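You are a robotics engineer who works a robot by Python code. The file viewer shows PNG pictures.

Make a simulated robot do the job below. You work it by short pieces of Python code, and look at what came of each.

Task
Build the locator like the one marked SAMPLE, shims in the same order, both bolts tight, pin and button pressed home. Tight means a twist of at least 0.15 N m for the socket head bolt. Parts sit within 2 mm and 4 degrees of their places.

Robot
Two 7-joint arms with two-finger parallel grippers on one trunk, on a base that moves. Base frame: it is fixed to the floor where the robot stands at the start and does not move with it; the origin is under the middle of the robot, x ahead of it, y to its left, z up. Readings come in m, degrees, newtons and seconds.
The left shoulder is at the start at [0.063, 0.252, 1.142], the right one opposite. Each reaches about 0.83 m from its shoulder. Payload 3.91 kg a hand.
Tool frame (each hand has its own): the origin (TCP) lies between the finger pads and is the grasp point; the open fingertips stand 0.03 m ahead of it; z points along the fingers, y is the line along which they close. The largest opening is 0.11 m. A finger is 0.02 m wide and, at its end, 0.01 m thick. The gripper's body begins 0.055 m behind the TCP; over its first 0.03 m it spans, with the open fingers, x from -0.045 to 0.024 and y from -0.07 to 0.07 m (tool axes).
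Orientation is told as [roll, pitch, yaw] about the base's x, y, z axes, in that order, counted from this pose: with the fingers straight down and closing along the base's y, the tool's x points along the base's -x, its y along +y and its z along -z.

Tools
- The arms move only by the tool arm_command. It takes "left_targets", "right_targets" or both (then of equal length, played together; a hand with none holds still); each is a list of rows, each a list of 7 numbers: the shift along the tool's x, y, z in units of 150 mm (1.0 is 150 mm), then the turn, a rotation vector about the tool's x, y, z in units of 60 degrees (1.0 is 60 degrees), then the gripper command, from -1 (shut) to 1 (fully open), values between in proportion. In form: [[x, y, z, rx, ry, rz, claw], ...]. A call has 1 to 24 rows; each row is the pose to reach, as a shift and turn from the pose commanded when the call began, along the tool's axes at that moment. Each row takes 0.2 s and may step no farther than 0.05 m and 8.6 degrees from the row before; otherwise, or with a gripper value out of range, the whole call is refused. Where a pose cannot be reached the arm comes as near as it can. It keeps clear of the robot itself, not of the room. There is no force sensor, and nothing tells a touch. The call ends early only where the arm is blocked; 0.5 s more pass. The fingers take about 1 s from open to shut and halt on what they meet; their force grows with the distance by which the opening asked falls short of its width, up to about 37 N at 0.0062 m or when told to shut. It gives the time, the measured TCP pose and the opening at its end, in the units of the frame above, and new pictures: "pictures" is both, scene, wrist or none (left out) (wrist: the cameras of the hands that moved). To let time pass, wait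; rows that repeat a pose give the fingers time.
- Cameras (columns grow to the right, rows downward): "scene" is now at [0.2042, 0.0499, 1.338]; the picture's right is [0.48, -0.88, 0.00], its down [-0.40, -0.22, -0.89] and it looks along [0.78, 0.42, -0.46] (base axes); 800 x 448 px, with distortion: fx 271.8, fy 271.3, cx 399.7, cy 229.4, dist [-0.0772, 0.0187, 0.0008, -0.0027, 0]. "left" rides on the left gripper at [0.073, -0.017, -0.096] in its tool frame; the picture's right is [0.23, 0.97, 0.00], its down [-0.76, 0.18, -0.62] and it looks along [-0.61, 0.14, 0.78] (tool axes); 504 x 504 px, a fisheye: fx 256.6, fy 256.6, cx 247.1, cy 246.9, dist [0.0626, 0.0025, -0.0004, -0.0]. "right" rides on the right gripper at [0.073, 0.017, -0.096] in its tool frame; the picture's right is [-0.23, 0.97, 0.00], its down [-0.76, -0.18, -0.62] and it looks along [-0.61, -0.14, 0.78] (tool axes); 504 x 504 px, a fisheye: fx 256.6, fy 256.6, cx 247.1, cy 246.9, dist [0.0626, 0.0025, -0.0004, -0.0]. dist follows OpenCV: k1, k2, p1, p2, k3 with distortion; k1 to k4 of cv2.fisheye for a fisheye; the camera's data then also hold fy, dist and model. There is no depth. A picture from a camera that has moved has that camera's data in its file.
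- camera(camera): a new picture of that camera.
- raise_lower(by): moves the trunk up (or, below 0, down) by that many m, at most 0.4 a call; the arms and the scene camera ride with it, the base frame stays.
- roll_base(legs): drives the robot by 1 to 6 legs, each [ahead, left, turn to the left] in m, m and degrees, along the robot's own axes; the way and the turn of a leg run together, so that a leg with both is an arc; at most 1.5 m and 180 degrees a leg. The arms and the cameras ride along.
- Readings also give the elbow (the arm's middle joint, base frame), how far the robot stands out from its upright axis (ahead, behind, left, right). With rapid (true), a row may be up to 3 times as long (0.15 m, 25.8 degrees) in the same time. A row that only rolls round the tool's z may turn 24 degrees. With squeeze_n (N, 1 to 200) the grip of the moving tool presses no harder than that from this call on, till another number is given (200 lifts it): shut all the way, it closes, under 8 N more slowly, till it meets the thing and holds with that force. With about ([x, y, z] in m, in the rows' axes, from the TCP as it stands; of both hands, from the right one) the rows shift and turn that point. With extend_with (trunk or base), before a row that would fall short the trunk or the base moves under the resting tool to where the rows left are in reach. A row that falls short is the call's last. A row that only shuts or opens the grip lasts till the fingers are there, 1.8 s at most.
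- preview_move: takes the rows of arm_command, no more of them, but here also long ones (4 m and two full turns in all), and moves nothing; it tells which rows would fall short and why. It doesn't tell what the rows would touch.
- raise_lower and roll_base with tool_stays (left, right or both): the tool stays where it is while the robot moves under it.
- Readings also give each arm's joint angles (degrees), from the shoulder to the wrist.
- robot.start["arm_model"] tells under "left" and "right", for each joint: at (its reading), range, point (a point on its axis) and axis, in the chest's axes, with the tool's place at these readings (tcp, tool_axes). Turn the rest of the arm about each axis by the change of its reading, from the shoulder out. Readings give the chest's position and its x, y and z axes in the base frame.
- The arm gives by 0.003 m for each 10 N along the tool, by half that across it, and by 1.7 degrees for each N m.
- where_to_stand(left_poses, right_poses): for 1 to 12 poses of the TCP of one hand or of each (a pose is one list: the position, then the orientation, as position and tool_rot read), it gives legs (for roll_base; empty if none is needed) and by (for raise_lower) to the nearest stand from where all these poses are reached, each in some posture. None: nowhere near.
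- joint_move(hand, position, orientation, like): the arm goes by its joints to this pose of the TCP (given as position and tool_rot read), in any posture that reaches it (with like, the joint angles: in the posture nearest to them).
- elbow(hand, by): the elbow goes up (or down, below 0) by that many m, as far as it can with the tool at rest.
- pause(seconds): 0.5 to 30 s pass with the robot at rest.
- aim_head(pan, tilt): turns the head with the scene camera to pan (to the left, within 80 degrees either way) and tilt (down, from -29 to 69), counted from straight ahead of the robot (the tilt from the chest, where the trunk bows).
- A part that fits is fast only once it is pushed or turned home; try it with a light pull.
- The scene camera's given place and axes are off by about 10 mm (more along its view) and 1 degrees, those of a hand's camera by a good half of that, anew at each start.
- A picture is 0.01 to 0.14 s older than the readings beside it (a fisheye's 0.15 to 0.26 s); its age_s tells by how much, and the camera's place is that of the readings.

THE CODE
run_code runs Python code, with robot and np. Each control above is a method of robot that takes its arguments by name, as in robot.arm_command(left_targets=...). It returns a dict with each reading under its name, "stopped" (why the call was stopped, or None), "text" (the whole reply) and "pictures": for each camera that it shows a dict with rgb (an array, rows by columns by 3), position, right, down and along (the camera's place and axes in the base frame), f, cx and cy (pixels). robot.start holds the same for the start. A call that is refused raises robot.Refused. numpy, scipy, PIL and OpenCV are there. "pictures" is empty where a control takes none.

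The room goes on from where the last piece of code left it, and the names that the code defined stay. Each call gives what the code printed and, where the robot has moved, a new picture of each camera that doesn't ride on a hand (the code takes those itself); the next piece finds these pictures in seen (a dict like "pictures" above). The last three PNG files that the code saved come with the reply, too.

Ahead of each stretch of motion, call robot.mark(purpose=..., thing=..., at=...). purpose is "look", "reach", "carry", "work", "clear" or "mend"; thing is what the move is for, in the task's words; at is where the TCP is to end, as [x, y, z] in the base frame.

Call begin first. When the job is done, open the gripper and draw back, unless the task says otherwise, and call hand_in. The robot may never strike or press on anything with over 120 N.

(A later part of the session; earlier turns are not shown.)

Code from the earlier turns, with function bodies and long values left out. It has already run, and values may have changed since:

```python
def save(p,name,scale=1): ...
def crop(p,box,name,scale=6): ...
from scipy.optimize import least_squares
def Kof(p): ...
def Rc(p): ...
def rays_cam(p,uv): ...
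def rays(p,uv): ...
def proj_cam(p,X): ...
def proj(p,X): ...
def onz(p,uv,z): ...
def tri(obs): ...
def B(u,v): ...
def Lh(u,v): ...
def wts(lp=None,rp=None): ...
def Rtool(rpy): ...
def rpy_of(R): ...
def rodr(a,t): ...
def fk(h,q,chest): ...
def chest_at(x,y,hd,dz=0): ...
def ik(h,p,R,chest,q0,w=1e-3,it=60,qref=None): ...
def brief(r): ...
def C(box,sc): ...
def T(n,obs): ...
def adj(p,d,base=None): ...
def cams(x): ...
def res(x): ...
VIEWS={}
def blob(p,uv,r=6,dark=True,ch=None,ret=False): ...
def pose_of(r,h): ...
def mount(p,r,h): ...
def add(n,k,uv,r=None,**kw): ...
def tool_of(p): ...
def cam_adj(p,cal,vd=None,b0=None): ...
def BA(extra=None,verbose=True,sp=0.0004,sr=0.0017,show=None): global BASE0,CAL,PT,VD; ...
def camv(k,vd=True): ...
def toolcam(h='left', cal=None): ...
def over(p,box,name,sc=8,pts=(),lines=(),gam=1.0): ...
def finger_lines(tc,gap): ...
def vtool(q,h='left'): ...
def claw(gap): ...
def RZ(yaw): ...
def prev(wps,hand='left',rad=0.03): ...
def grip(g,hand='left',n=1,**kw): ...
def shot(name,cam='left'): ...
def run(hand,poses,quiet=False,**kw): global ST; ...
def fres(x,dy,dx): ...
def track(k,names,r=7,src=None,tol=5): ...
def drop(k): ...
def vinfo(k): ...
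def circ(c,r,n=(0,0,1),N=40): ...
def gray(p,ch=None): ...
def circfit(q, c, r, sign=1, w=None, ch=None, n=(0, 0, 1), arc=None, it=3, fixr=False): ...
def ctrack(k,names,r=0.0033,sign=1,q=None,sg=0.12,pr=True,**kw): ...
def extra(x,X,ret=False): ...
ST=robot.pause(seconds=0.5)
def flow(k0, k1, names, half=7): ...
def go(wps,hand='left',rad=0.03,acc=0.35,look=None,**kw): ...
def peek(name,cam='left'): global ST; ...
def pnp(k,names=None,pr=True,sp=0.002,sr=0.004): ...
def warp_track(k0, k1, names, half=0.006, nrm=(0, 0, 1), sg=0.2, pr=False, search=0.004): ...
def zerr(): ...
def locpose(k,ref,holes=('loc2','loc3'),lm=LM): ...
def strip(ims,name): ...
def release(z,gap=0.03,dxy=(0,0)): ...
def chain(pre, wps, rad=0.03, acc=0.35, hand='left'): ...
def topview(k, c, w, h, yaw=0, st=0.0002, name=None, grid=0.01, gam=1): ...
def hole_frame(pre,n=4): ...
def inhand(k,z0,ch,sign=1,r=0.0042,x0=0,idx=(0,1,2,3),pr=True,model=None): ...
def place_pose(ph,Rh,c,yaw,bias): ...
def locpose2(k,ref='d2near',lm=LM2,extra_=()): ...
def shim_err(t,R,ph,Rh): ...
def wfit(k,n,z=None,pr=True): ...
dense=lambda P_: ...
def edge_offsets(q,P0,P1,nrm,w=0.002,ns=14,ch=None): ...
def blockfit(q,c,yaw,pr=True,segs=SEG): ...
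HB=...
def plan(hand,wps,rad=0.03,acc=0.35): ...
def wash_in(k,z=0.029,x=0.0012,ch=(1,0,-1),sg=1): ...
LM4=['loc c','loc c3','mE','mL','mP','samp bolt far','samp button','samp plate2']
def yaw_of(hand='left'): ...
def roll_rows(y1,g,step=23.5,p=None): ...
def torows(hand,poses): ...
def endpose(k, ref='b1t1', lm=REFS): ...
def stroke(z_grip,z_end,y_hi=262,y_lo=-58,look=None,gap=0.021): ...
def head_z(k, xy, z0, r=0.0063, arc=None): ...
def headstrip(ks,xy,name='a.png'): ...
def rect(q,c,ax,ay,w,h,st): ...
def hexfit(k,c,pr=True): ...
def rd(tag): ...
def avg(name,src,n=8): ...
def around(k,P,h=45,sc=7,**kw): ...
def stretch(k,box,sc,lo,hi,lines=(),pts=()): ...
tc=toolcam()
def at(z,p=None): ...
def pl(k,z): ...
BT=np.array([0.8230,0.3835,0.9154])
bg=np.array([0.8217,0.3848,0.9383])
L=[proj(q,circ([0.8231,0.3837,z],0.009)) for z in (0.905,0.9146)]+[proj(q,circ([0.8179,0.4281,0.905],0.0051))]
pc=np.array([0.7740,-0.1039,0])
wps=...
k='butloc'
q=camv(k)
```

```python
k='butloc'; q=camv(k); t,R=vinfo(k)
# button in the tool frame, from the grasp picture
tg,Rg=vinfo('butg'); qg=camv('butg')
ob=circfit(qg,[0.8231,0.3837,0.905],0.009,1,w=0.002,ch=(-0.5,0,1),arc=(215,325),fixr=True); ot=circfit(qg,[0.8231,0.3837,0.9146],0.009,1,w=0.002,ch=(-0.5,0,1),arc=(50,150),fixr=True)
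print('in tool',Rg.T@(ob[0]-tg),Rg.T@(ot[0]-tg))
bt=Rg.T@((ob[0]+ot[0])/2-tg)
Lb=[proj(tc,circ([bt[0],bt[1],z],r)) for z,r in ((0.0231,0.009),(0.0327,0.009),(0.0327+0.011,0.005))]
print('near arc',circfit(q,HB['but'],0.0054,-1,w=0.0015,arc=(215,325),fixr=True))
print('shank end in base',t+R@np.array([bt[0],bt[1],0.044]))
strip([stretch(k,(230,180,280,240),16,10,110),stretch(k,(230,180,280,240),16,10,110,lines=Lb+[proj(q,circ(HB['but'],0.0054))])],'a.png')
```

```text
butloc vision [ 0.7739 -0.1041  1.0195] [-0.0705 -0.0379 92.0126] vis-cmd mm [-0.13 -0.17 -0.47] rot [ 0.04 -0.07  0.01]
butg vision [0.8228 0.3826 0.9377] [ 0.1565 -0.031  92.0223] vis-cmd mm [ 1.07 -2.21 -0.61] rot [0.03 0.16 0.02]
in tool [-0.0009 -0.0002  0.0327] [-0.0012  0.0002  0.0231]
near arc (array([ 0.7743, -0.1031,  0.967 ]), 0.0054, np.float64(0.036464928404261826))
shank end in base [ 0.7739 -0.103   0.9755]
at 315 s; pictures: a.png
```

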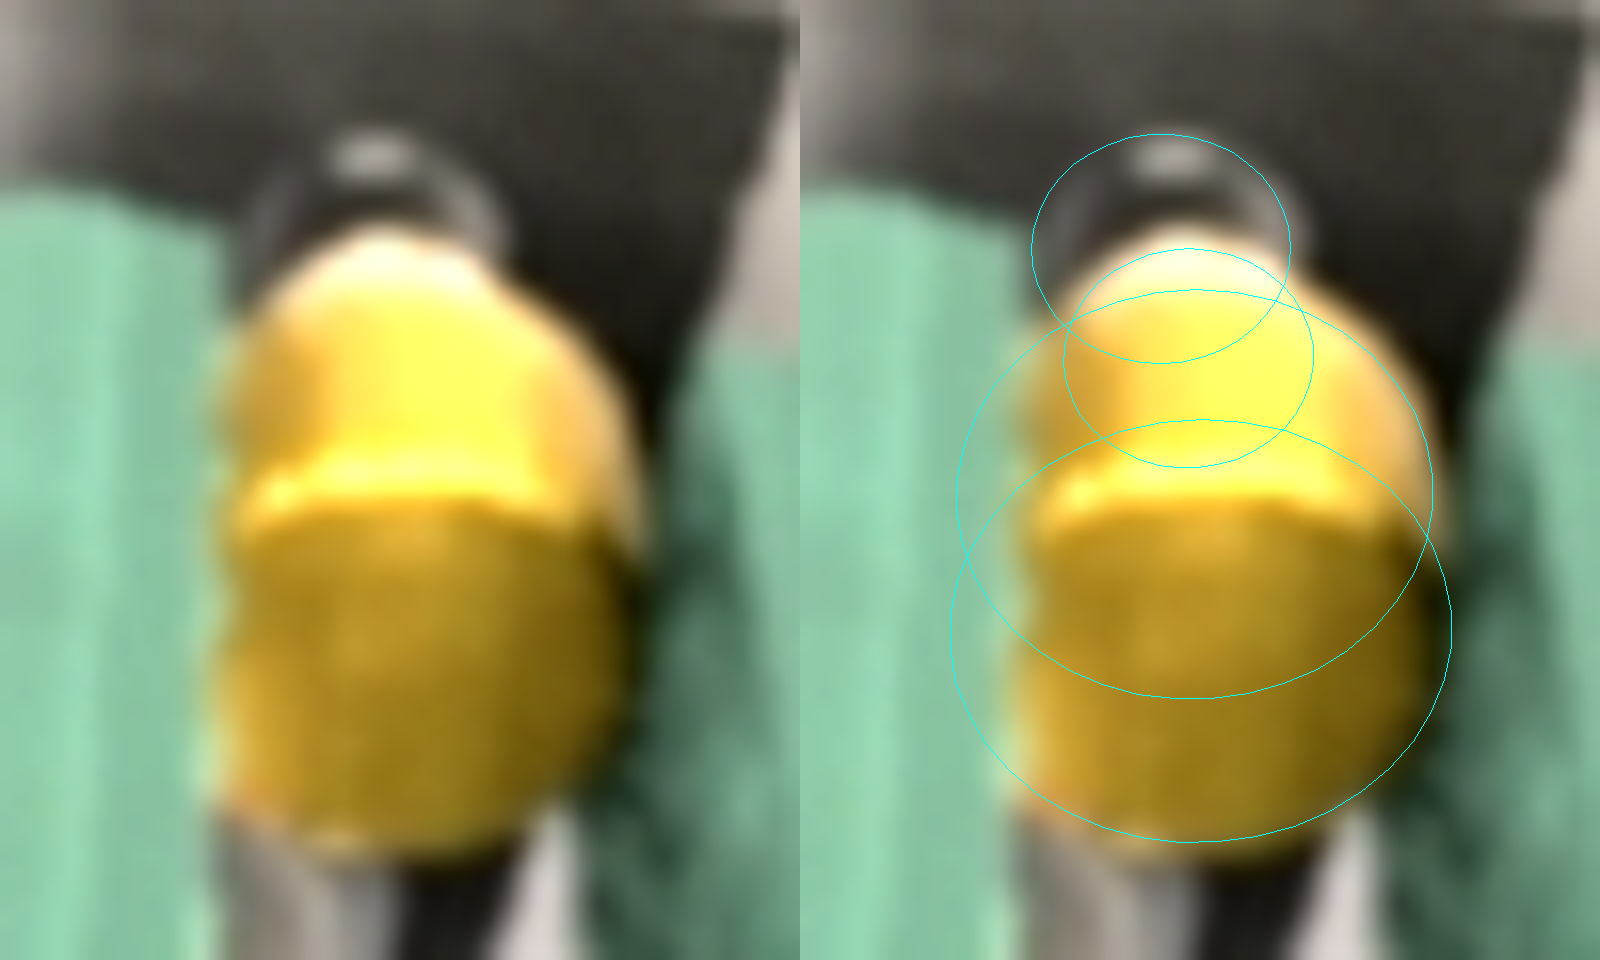

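```python
pc=pc+[0.0003,-0.0002,0]
run('left',[(at(z),RZ(92),-1) for z in (1.0175,1.015,1.0125,1.010,1.0075)])
peek('butin'); print(zerr()); k='butin'; LMB=[n for n in LM4 if n not in('samp bolt far','samp plate2')]; locpose2(k,'butloc',LMB); q=camv(k)
strip([stretch('butloc',(225,170,285,245),10,10,150),stretch(k,(225,170,285,245),10,10,150,lines=[proj(q,circ([0.7743,-0.1031,0.967],0.0054))])],'a.png')
```

```text
t=316.2 n=5 cmd=[ 0.7743 -0.1041  1.0075] err_mm=[1.6 0.8 1.2] rot=[0.19 0.21 0.1 ] gap=0.0163 q=[121.4, 18.3, -86.6, 77.2, -86.6, 95.9, -6.0] chz=1.1463  
0.0011999999999998678
butin pnp [-0.6  -0.48  0.59] [-0.05 -0.18 -0.09] n 6 rms px 0.11 sd [0.34 0.25 0.24]
butin vision [ 0.774  -0.1031  1.0083] [-0.0427 -0.147  91.9828] vis-cmd mm [-0.26  0.97  0.79] rot [ 0.15 -0.04 -0.02]
at 317 s; pictures: scene, a.png
```

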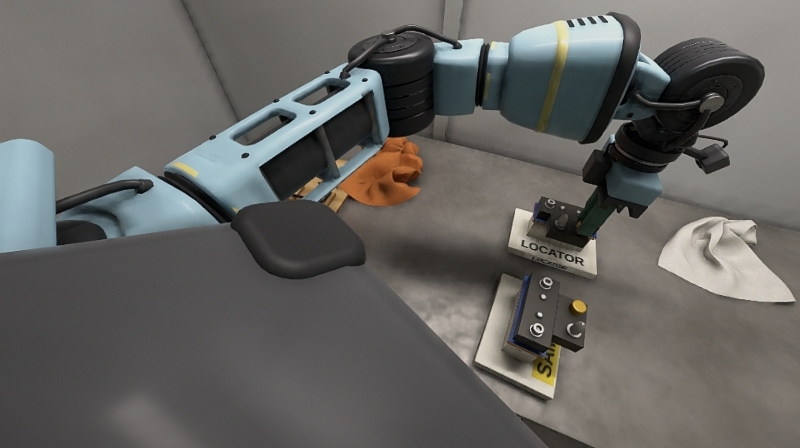

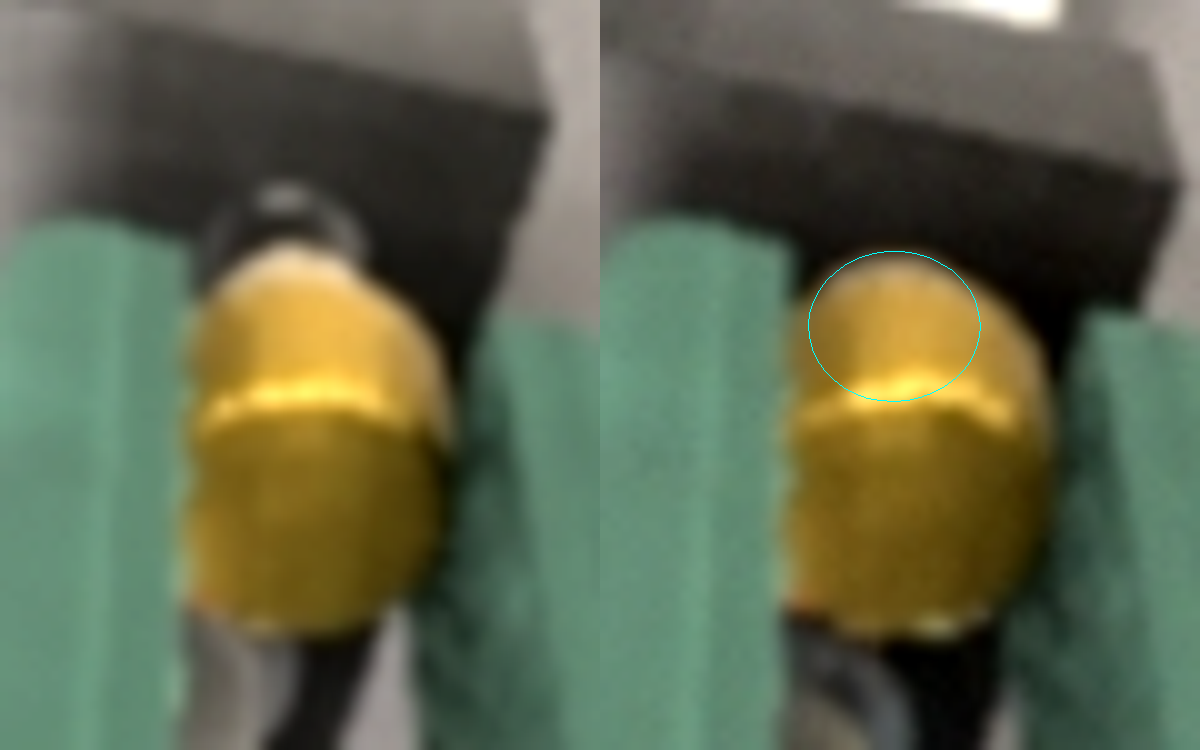

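```python
pc=pc+[0,0.0005,0]
robot.mark(purpose='work',thing='button (press home)',at=[float(pc[0]),float(pc[1]),1.0])
run('left',[(at(z),RZ(92),-1) for z in (1.005,1.002,0.999)])
print(ST['left_position'])
if ST['left_position'][2]<1.0055:
    run('left',[(at(z),RZ(92),-1) for z in (0.996,0.993,0.9903)])
peek('butpr'); print(zerr()); k='butpr'; locpose2(k,'butin',LMB); q=camv(k)
strip([stretch('butin',(225,170,285,245),10,10,150),stretch(k,(225,170,285,245),10,10,150,lines=[proj(q,circ([0.7743,-0.1027,0.967],0.009))])],'a.png')
```

```text
t=317.6 n=3 cmd=[ 0.7743 -0.1036  0.999 ] err_mm=[ 0.9 -0.4  3.7] rot=[0.1 0.1 0.1] gap=0.0163 q=[120.9, 18.4, -86.8, 77.4, -87.0, 95.4, -5.9] chz=1.1462  
[0.7752, -0.104, 1.0027]
t=318.3 n=3 cmd=[ 0.7743 -0.1036  0.9903] err_mm=[ 0.1  0.7 10. ] rot=[-0.19 -0.21  0.2 ] gap=0.0163 q=[120.4, 18.5, -87.0, 77.6, -87.5, 94.9, -5.8] chz=1.1468  
0.010000000000000009
butpr pnp [-2.19  0.42  1.19] [ 0.07 -0.36 -0.08] n 6 rms px 0.16 sd [0.36 0.24 0.25]
butpr vision [ 0.7736 -0.103   0.9997] [-0.4915  0.1025 92.0517] vis-cmd mm [-0.68  0.57  9.35] rot [-0.09 -0.49  0.05]
at 319 s; pictures: scene, a.png
```

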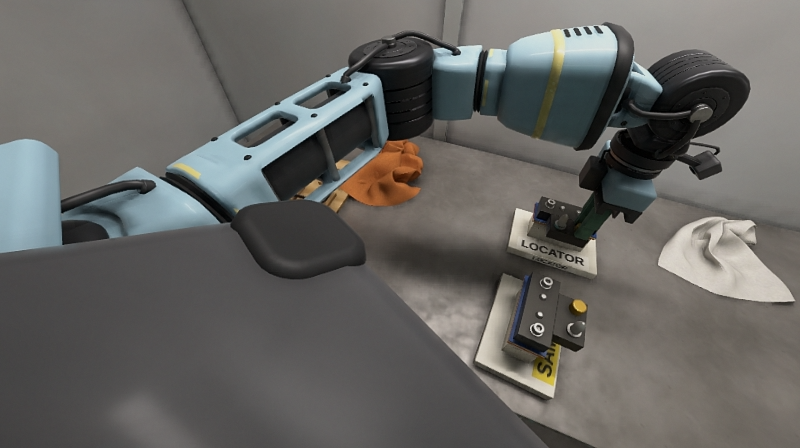

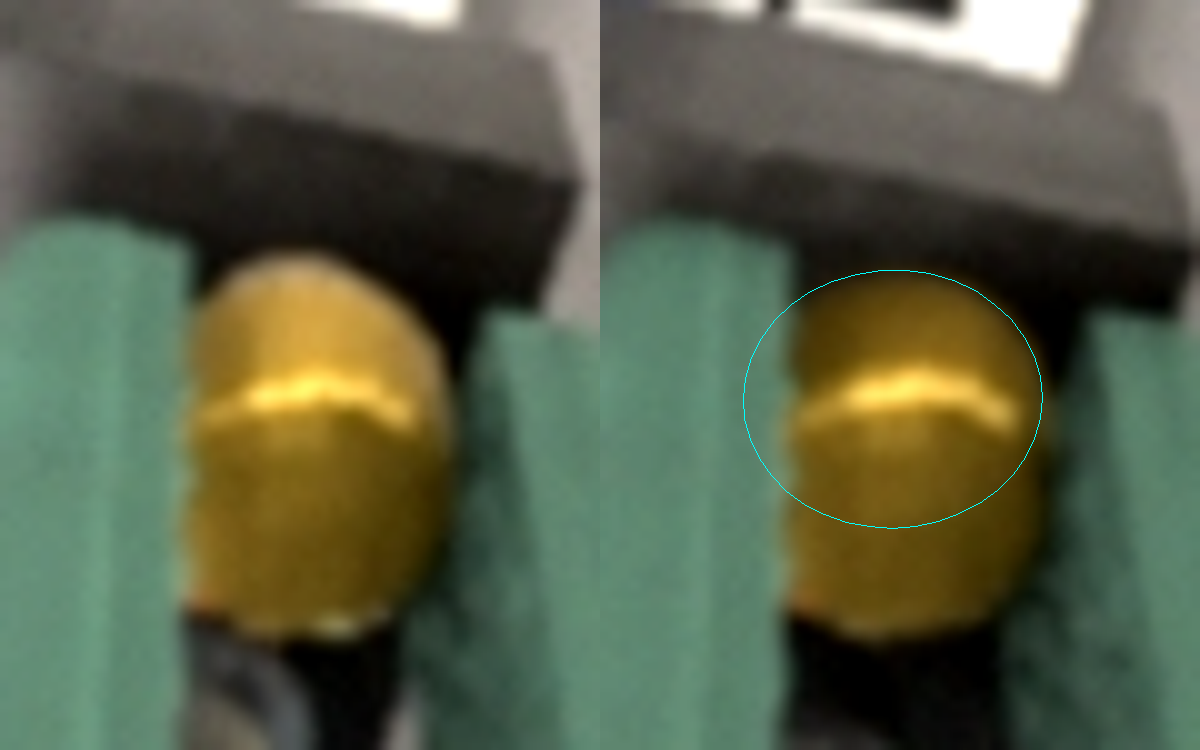

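```python
robot.mark(purpose='work',thing='button (light pull to check)',at=[float(pc[0]),float(pc[1]),1.0025])
run('left',[(at(z),RZ(92),-1) for z in (0.996,1.0003,1.0025)])
peek('butpull'); print(zerr()); k='butpull'; locpose2(k,'butin',LMB); q=camv(k)
strip([stretch('butpr',(225,170,285,245),10,10,150),stretch(k,(225,170,285,245),10,10,150)],'a.png')
```

```text
t=319.6 n=3 cmd=[ 0.7743 -0.1036  1.0025] err_mm=[ 0.3  0.5 -2.1] rot=[0.2  0.11 0.2 ] gap=0.0163 q=[120.6, 18.5, -86.9, 77.6, -87.2, 95.3, -5.8] chz=1.1461  
-0.0020999999999999908
butpull pnp [-0.04  0.53  0.7 ] [ 0.06 -0.35 -0.06] n 6 rms px 0.13 sd [0.33 0.23 0.24]
butpull vision [ 0.7738 -0.1034  0.9998] [-0.249  -0.2828 92.0366] vis-cmd mm [-0.49  0.24 -2.67] rot [ 0.29 -0.24  0.04]
at 320 s; pictures: scene, a.png
```

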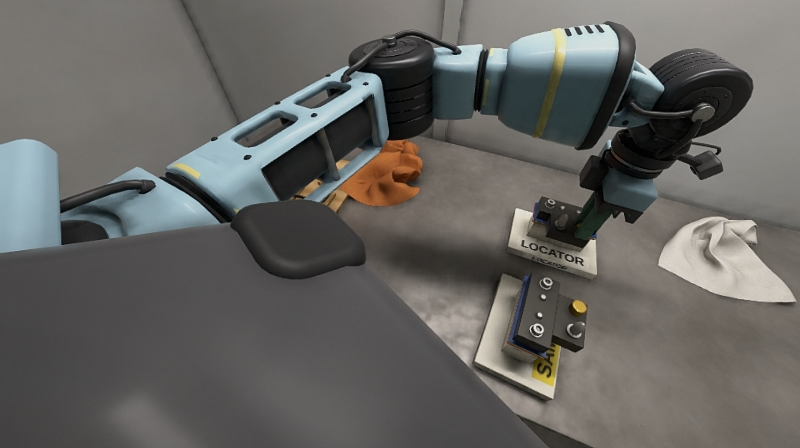

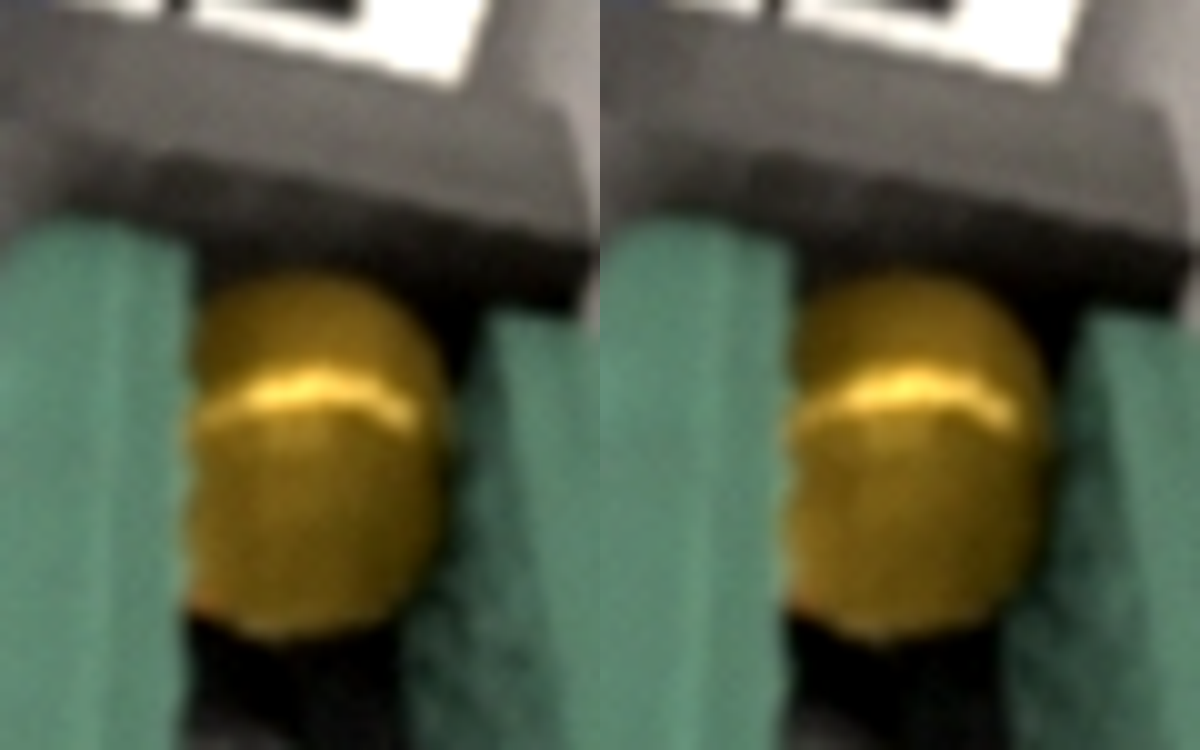

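```python
pe=np.array([0.71,-0.06,1.135])
robot.mark(purpose='clear',thing='button',at=pe.tolist())
run('left',release(1.0003,0.03),quiet=True)
wps=[(at(1.06),RZ(92),claw(0.04),0.14),(pe,RZ(92),1.0,0.16)]
prev(wps,rad=0.03)
go(wps,rad=0.03,look='fin')
avg('fin','fin',8)
ims=[robot.camera(camera='scene')['pictures']['scene']['rgb'].astype(np.float32) for _ in range(8)]
shot('S14','scene'); VIEWS['S14']['rgb']=np.mean(ims,0).astype(np.uint8)
over(VIEWS['fin'],(0,0,504,504),'a.png',2)
strip([around('S14',[0.611,-0.075,0.955],h=65,sc=7,gam=0.75),around('S14',[0.80,-0.085,0.955],h=55,sc=8,gam=0.75)],'b.png')
```

```text
8 rows
every row is in reach
t=322.8 n=8 cmd=[ 0.71  -0.06   1.135] err_mm=[ 0.7 -0.4  1.9] rot=[0.1 0.1 0.1] gap=0.11 q=[136.6, 24.5, -84.8, 90.2, -71.3, 103.0, 3.4] chz=1.1463
at 323 s; pictures: scene, a.png, b.png
```

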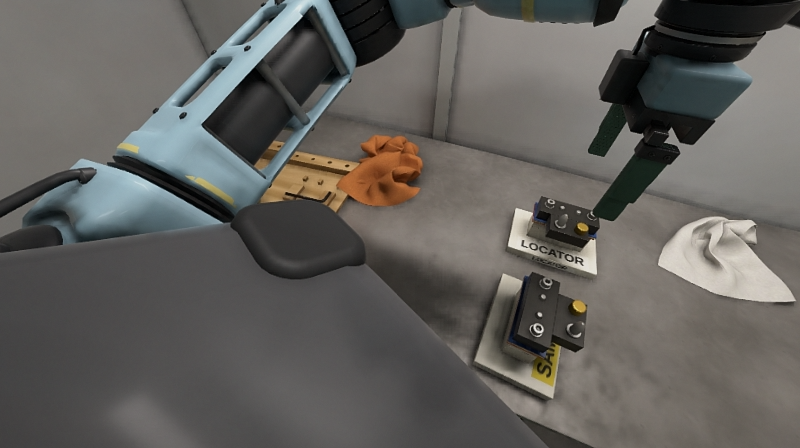

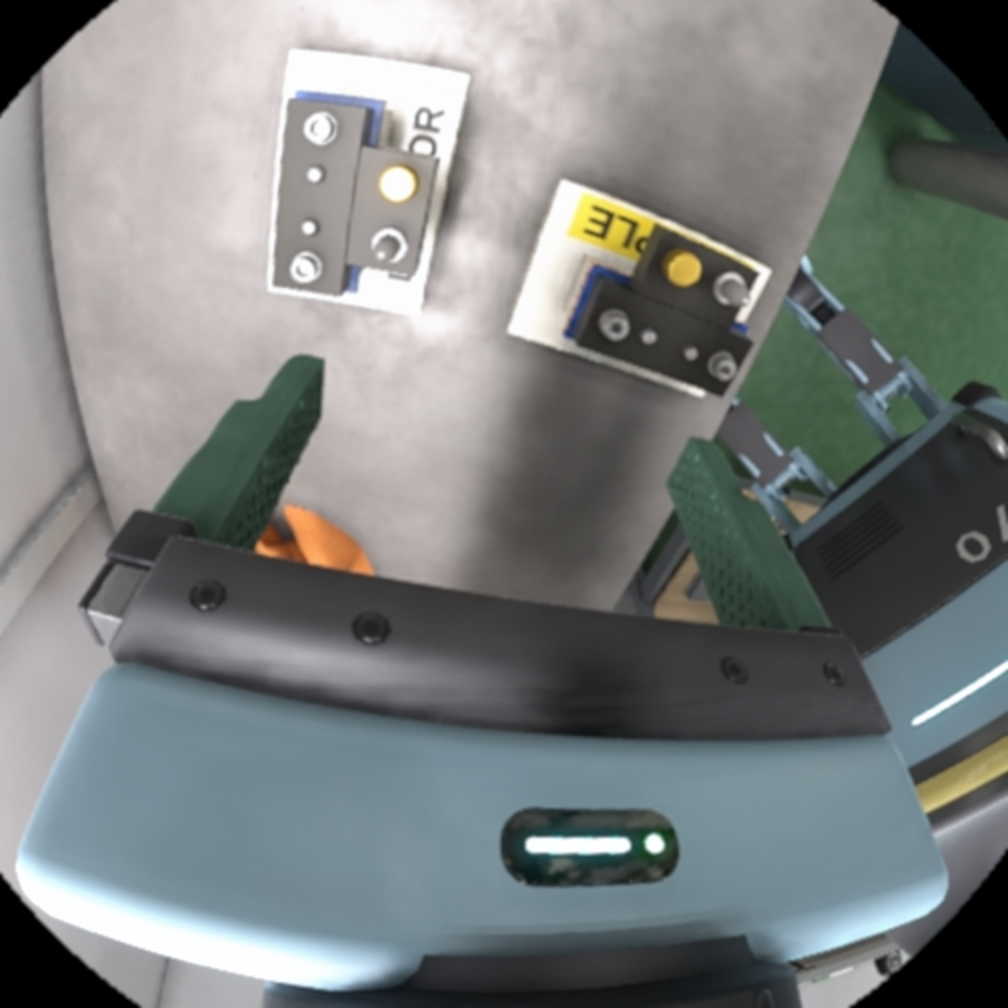

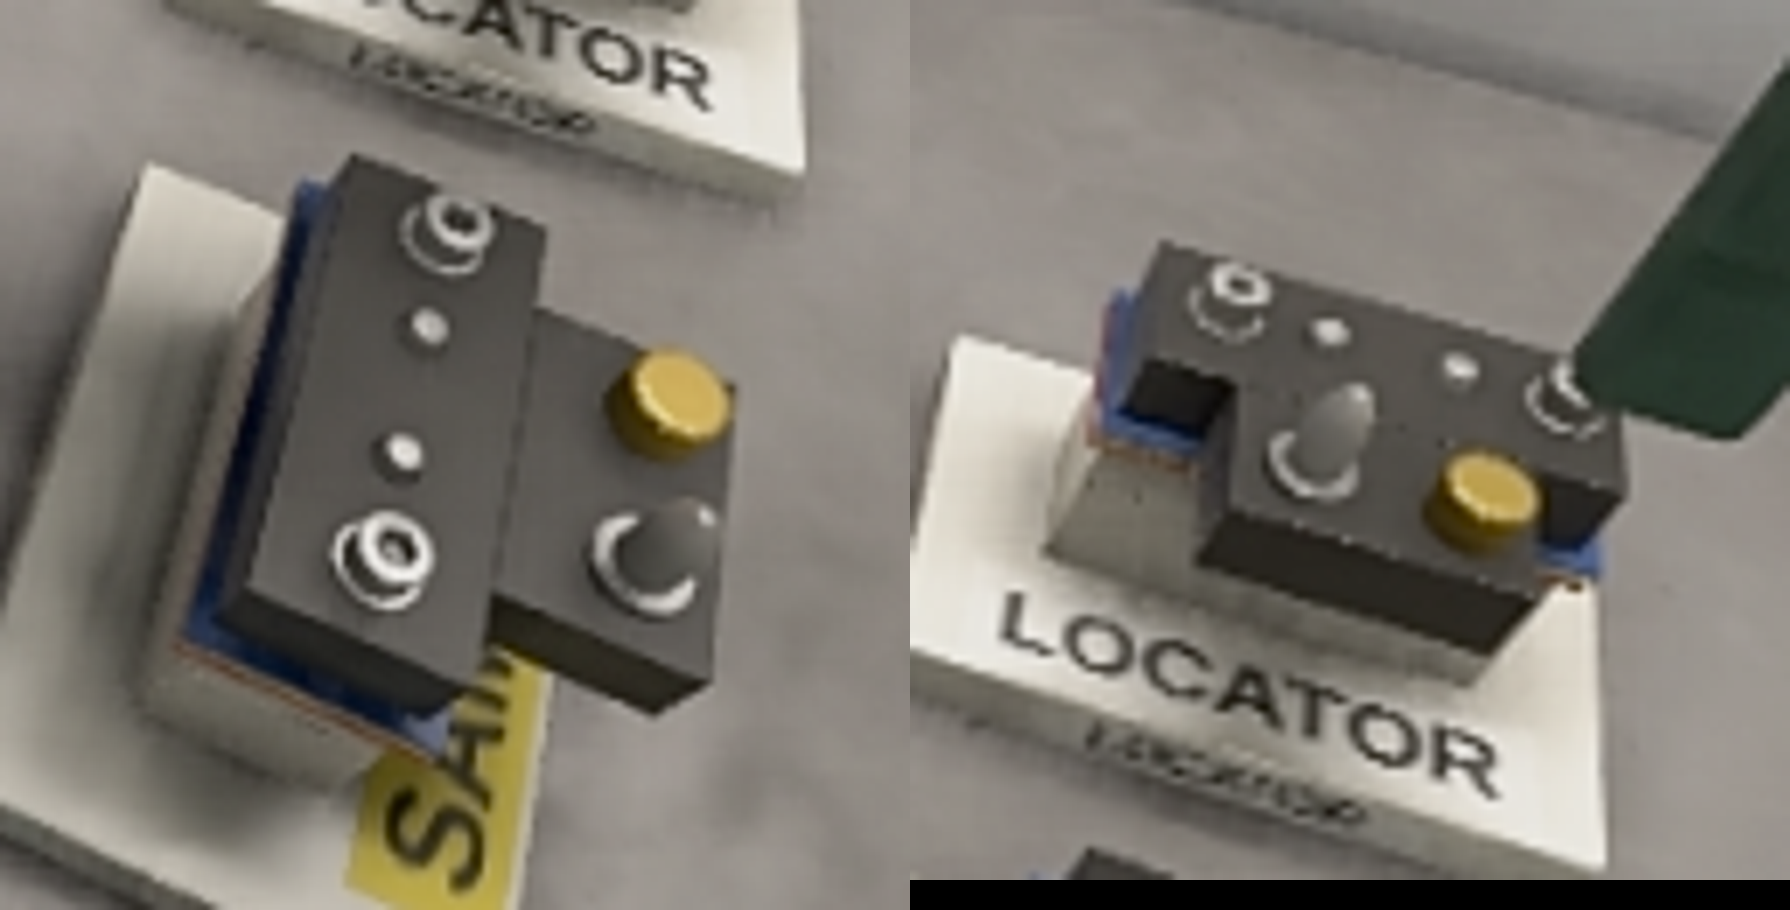

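```python
k='fin'
try:
    warp_track('pinloc',k,['loc c','mE','mL','mP','samp button','samp bolt near','samp bolt far','samp plate2'],half=0.008); pnp(k)
except Exception as e: print(e)
qf,qs=camv('fin'),camv('S14')
def blob(q,P,r=2,ch=None):
    g=gray(q,ch); u,v=proj(q,np.array(P))[0]
    for it in range(3):
        ui,vi=int(round(u)),int(round(v)); w=g[vi-r:vi+r+1,ui-r:ui+r+1].astype(float); w=np.clip(w-np.percentile(w,50),0,None)
        yy,xx=np.mgrid[vi-r:vi+r+1,ui-r:ui+r+1]; u,v=(w*xx).sum()/w.sum(),(w*yy).sum()/w.sum()
    return np.array([u,v])
def tri2(obs,P0):
    so=least_squares(lambda X:np.concatenate([proj(q,X)[0]-uv for q,uv in obs]),P0,x_scale=1e-3); return so.x,np.abs(so.fun).max()
G={'loc':dict(b1=[0.8159,-0.0506,0.9766],d1=[0.8165,-0.0723,0.971],d2=[0.8173,-0.1003,0.971],but=[0.7745,-0.1031,0.978],pin=[0.7738,-0.0713,0.993]),
   'sam':dict(b1=[0.5769,-0.0586,0.9767],d1=[0.5988,-0.0594,0.971],d2=[0.6267,-0.0605,0.971],but=[0.6267,-0.1033,0.978],pin=[0.5948,-0.102,0.993])}
RES={}
for s in G:
    for n,P in G[s].items():
        P=np.array(P); obs=[]
        for q in (qf,qs):
            if n=='but': o=circfit(q,P,0.0085,-1,w=0.003); uv=proj(q,o[0])[0]
            elif n=='b1': o=circfit(q,P,0.0033,1,w=0.0015,fixr=True); uv=proj(q,o[0])[0]
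            else: uv=blob(q,P)
            obs.append((q,uv))
        RES[s,n],e=tri2(obs,P); print(s,n,RES[s,n],'px',round(e,2))
for s in G:
    o=(RES[s,'d1']+RES[s,'d2'])/2; ex=RES[s,'d2']-RES[s,'b1']; ex[2]=0; ex/=np.linalg.norm(ex); ey=np.cross([0,0,1],ex)
    print(s,{n:np.round([1e3*(RES[s,n]-o)@ex,1e3*(RES[s,n]-o)@ey,1e3*(RES[s,n][2]-0.967)],1).tolist() for n in G[s]})
strip([around('fin',[0.80,-0.086,0.96],h=65,sc=7,gam=1.0),around('fin',[0.612,-0.075,0.96],h=65,sc=7,gam=0.8)],'a.png')
strip([around('S14',[0.568,-0.048,0.943],h=14,sc=28,gam=0.7),around('S14',[0.80,-0.04,0.943],h=14,sc=28,gam=0.7)],'b.png')
```

```text
miss mP 0.72
fin pnp [-0.45 -0.95  2.2 ] [ 0.   -0.11 -0.23] n 7 rms px 0.2 sd [0.6  0.54 0.47]
loc b1 [ 0.8165 -0.0506  0.9764] px 0.05
loc d1 [ 0.8172 -0.0721  0.9707] px 0.06
loc d2 [ 0.8179 -0.0995  0.9709] px 0.06
loc but [ 0.7746 -0.1036  0.9787] px 0.07
loc pin [ 0.7737 -0.0711  0.992 ] px 0.46
sam b1 [ 0.5763 -0.0578  0.9786] px 0.59
sam d1 [ 0.5981 -0.0591  0.9726] px 0.15
sam d2 [ 0.6263 -0.0601  0.9716] px 0.05
sam but [ 0.6261 -0.1031  0.9802] px 0.05
sam pin [ 0.5928 -0.1021  0.996 ] px 1.15
loc {'b1': [-35.3, -0.1, 9.4], 'd1': [-13.7, 0.1, 3.7], 'd2': [13.7, -0.1, 3.9], 'but': [16.5, -43.4, 11.7], 'pin': [-16.0, -43.4, 25.0]}
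sam {'b1': [-35.9, 0.1, 11.6], 'd1': [-14.1, -0.1, 5.6], 'd2': [14.1, 0.1, 4.6], 'but': [15.9, -42.8, 13.2], 'pin': [-17.5, -43.3, 29.0]}
at 323 s; pictures: a.png, b.png
```

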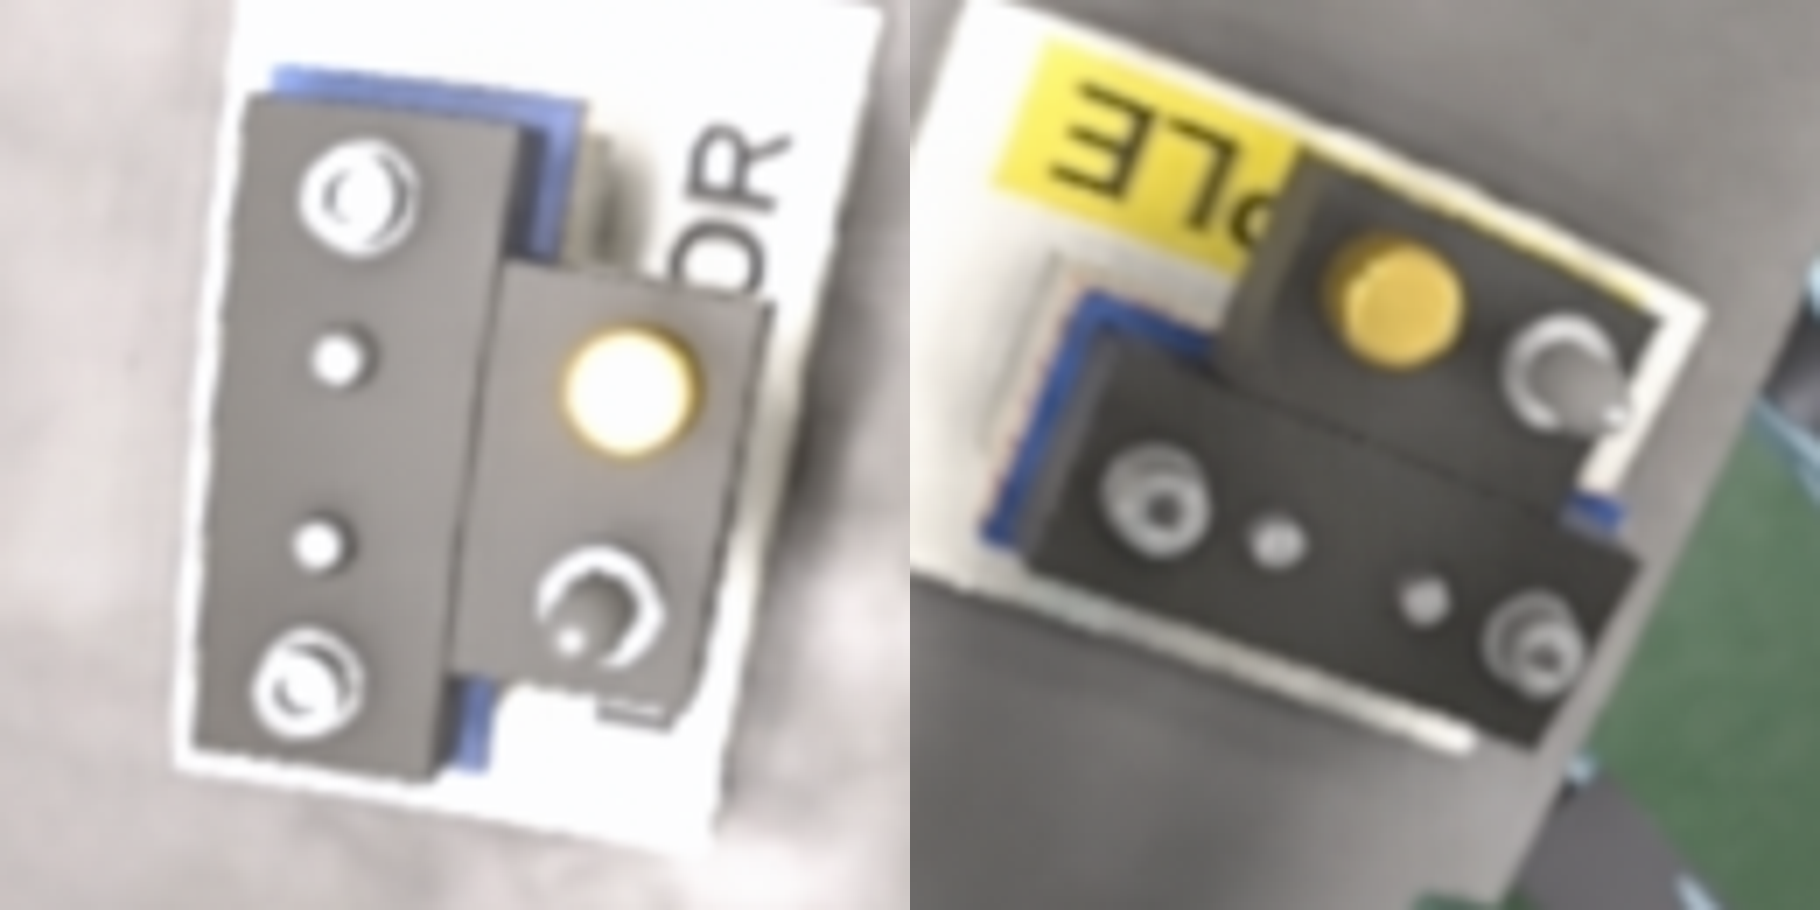

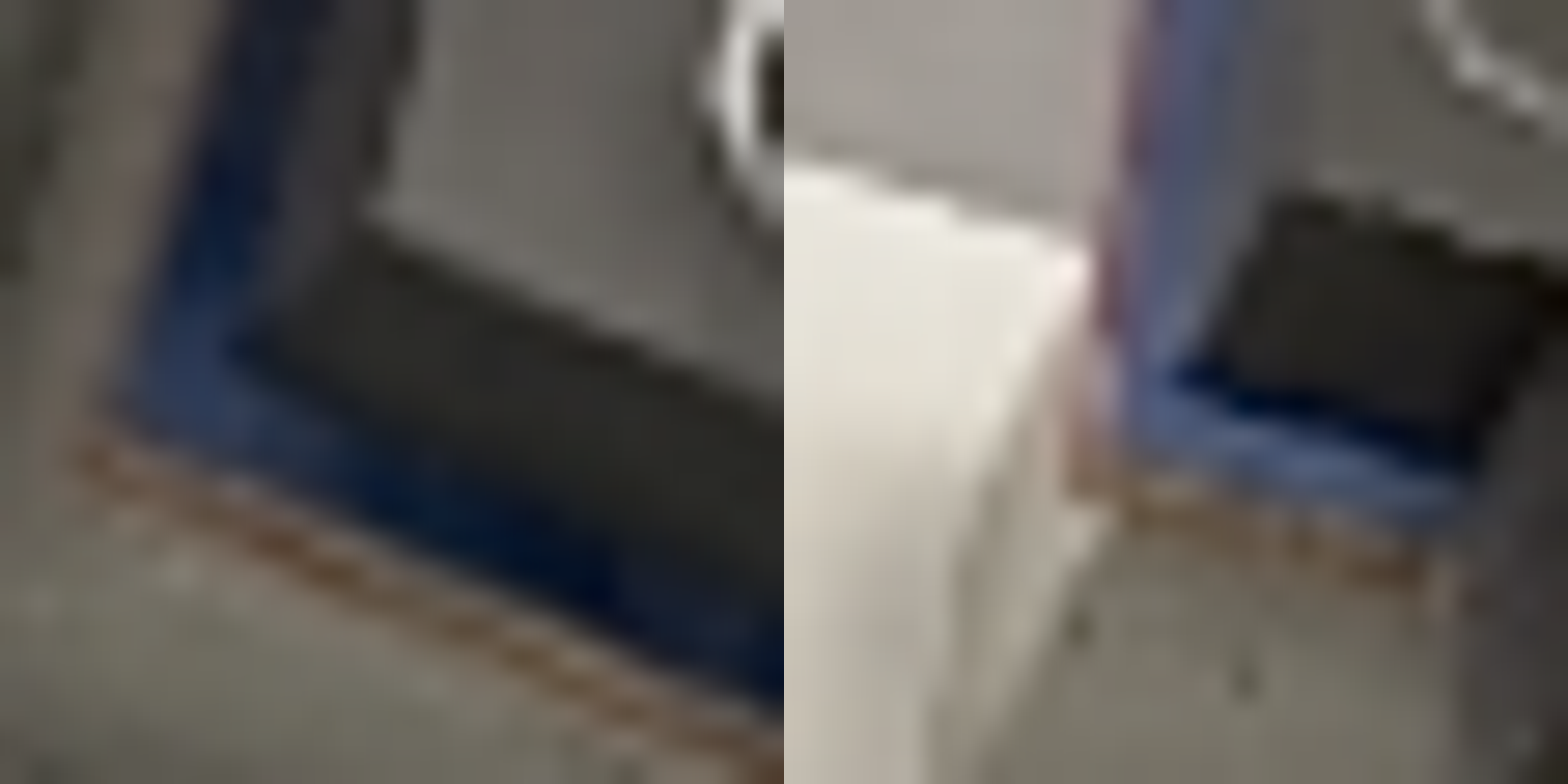

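Request:
hand_in()

```text
Handed in.
```

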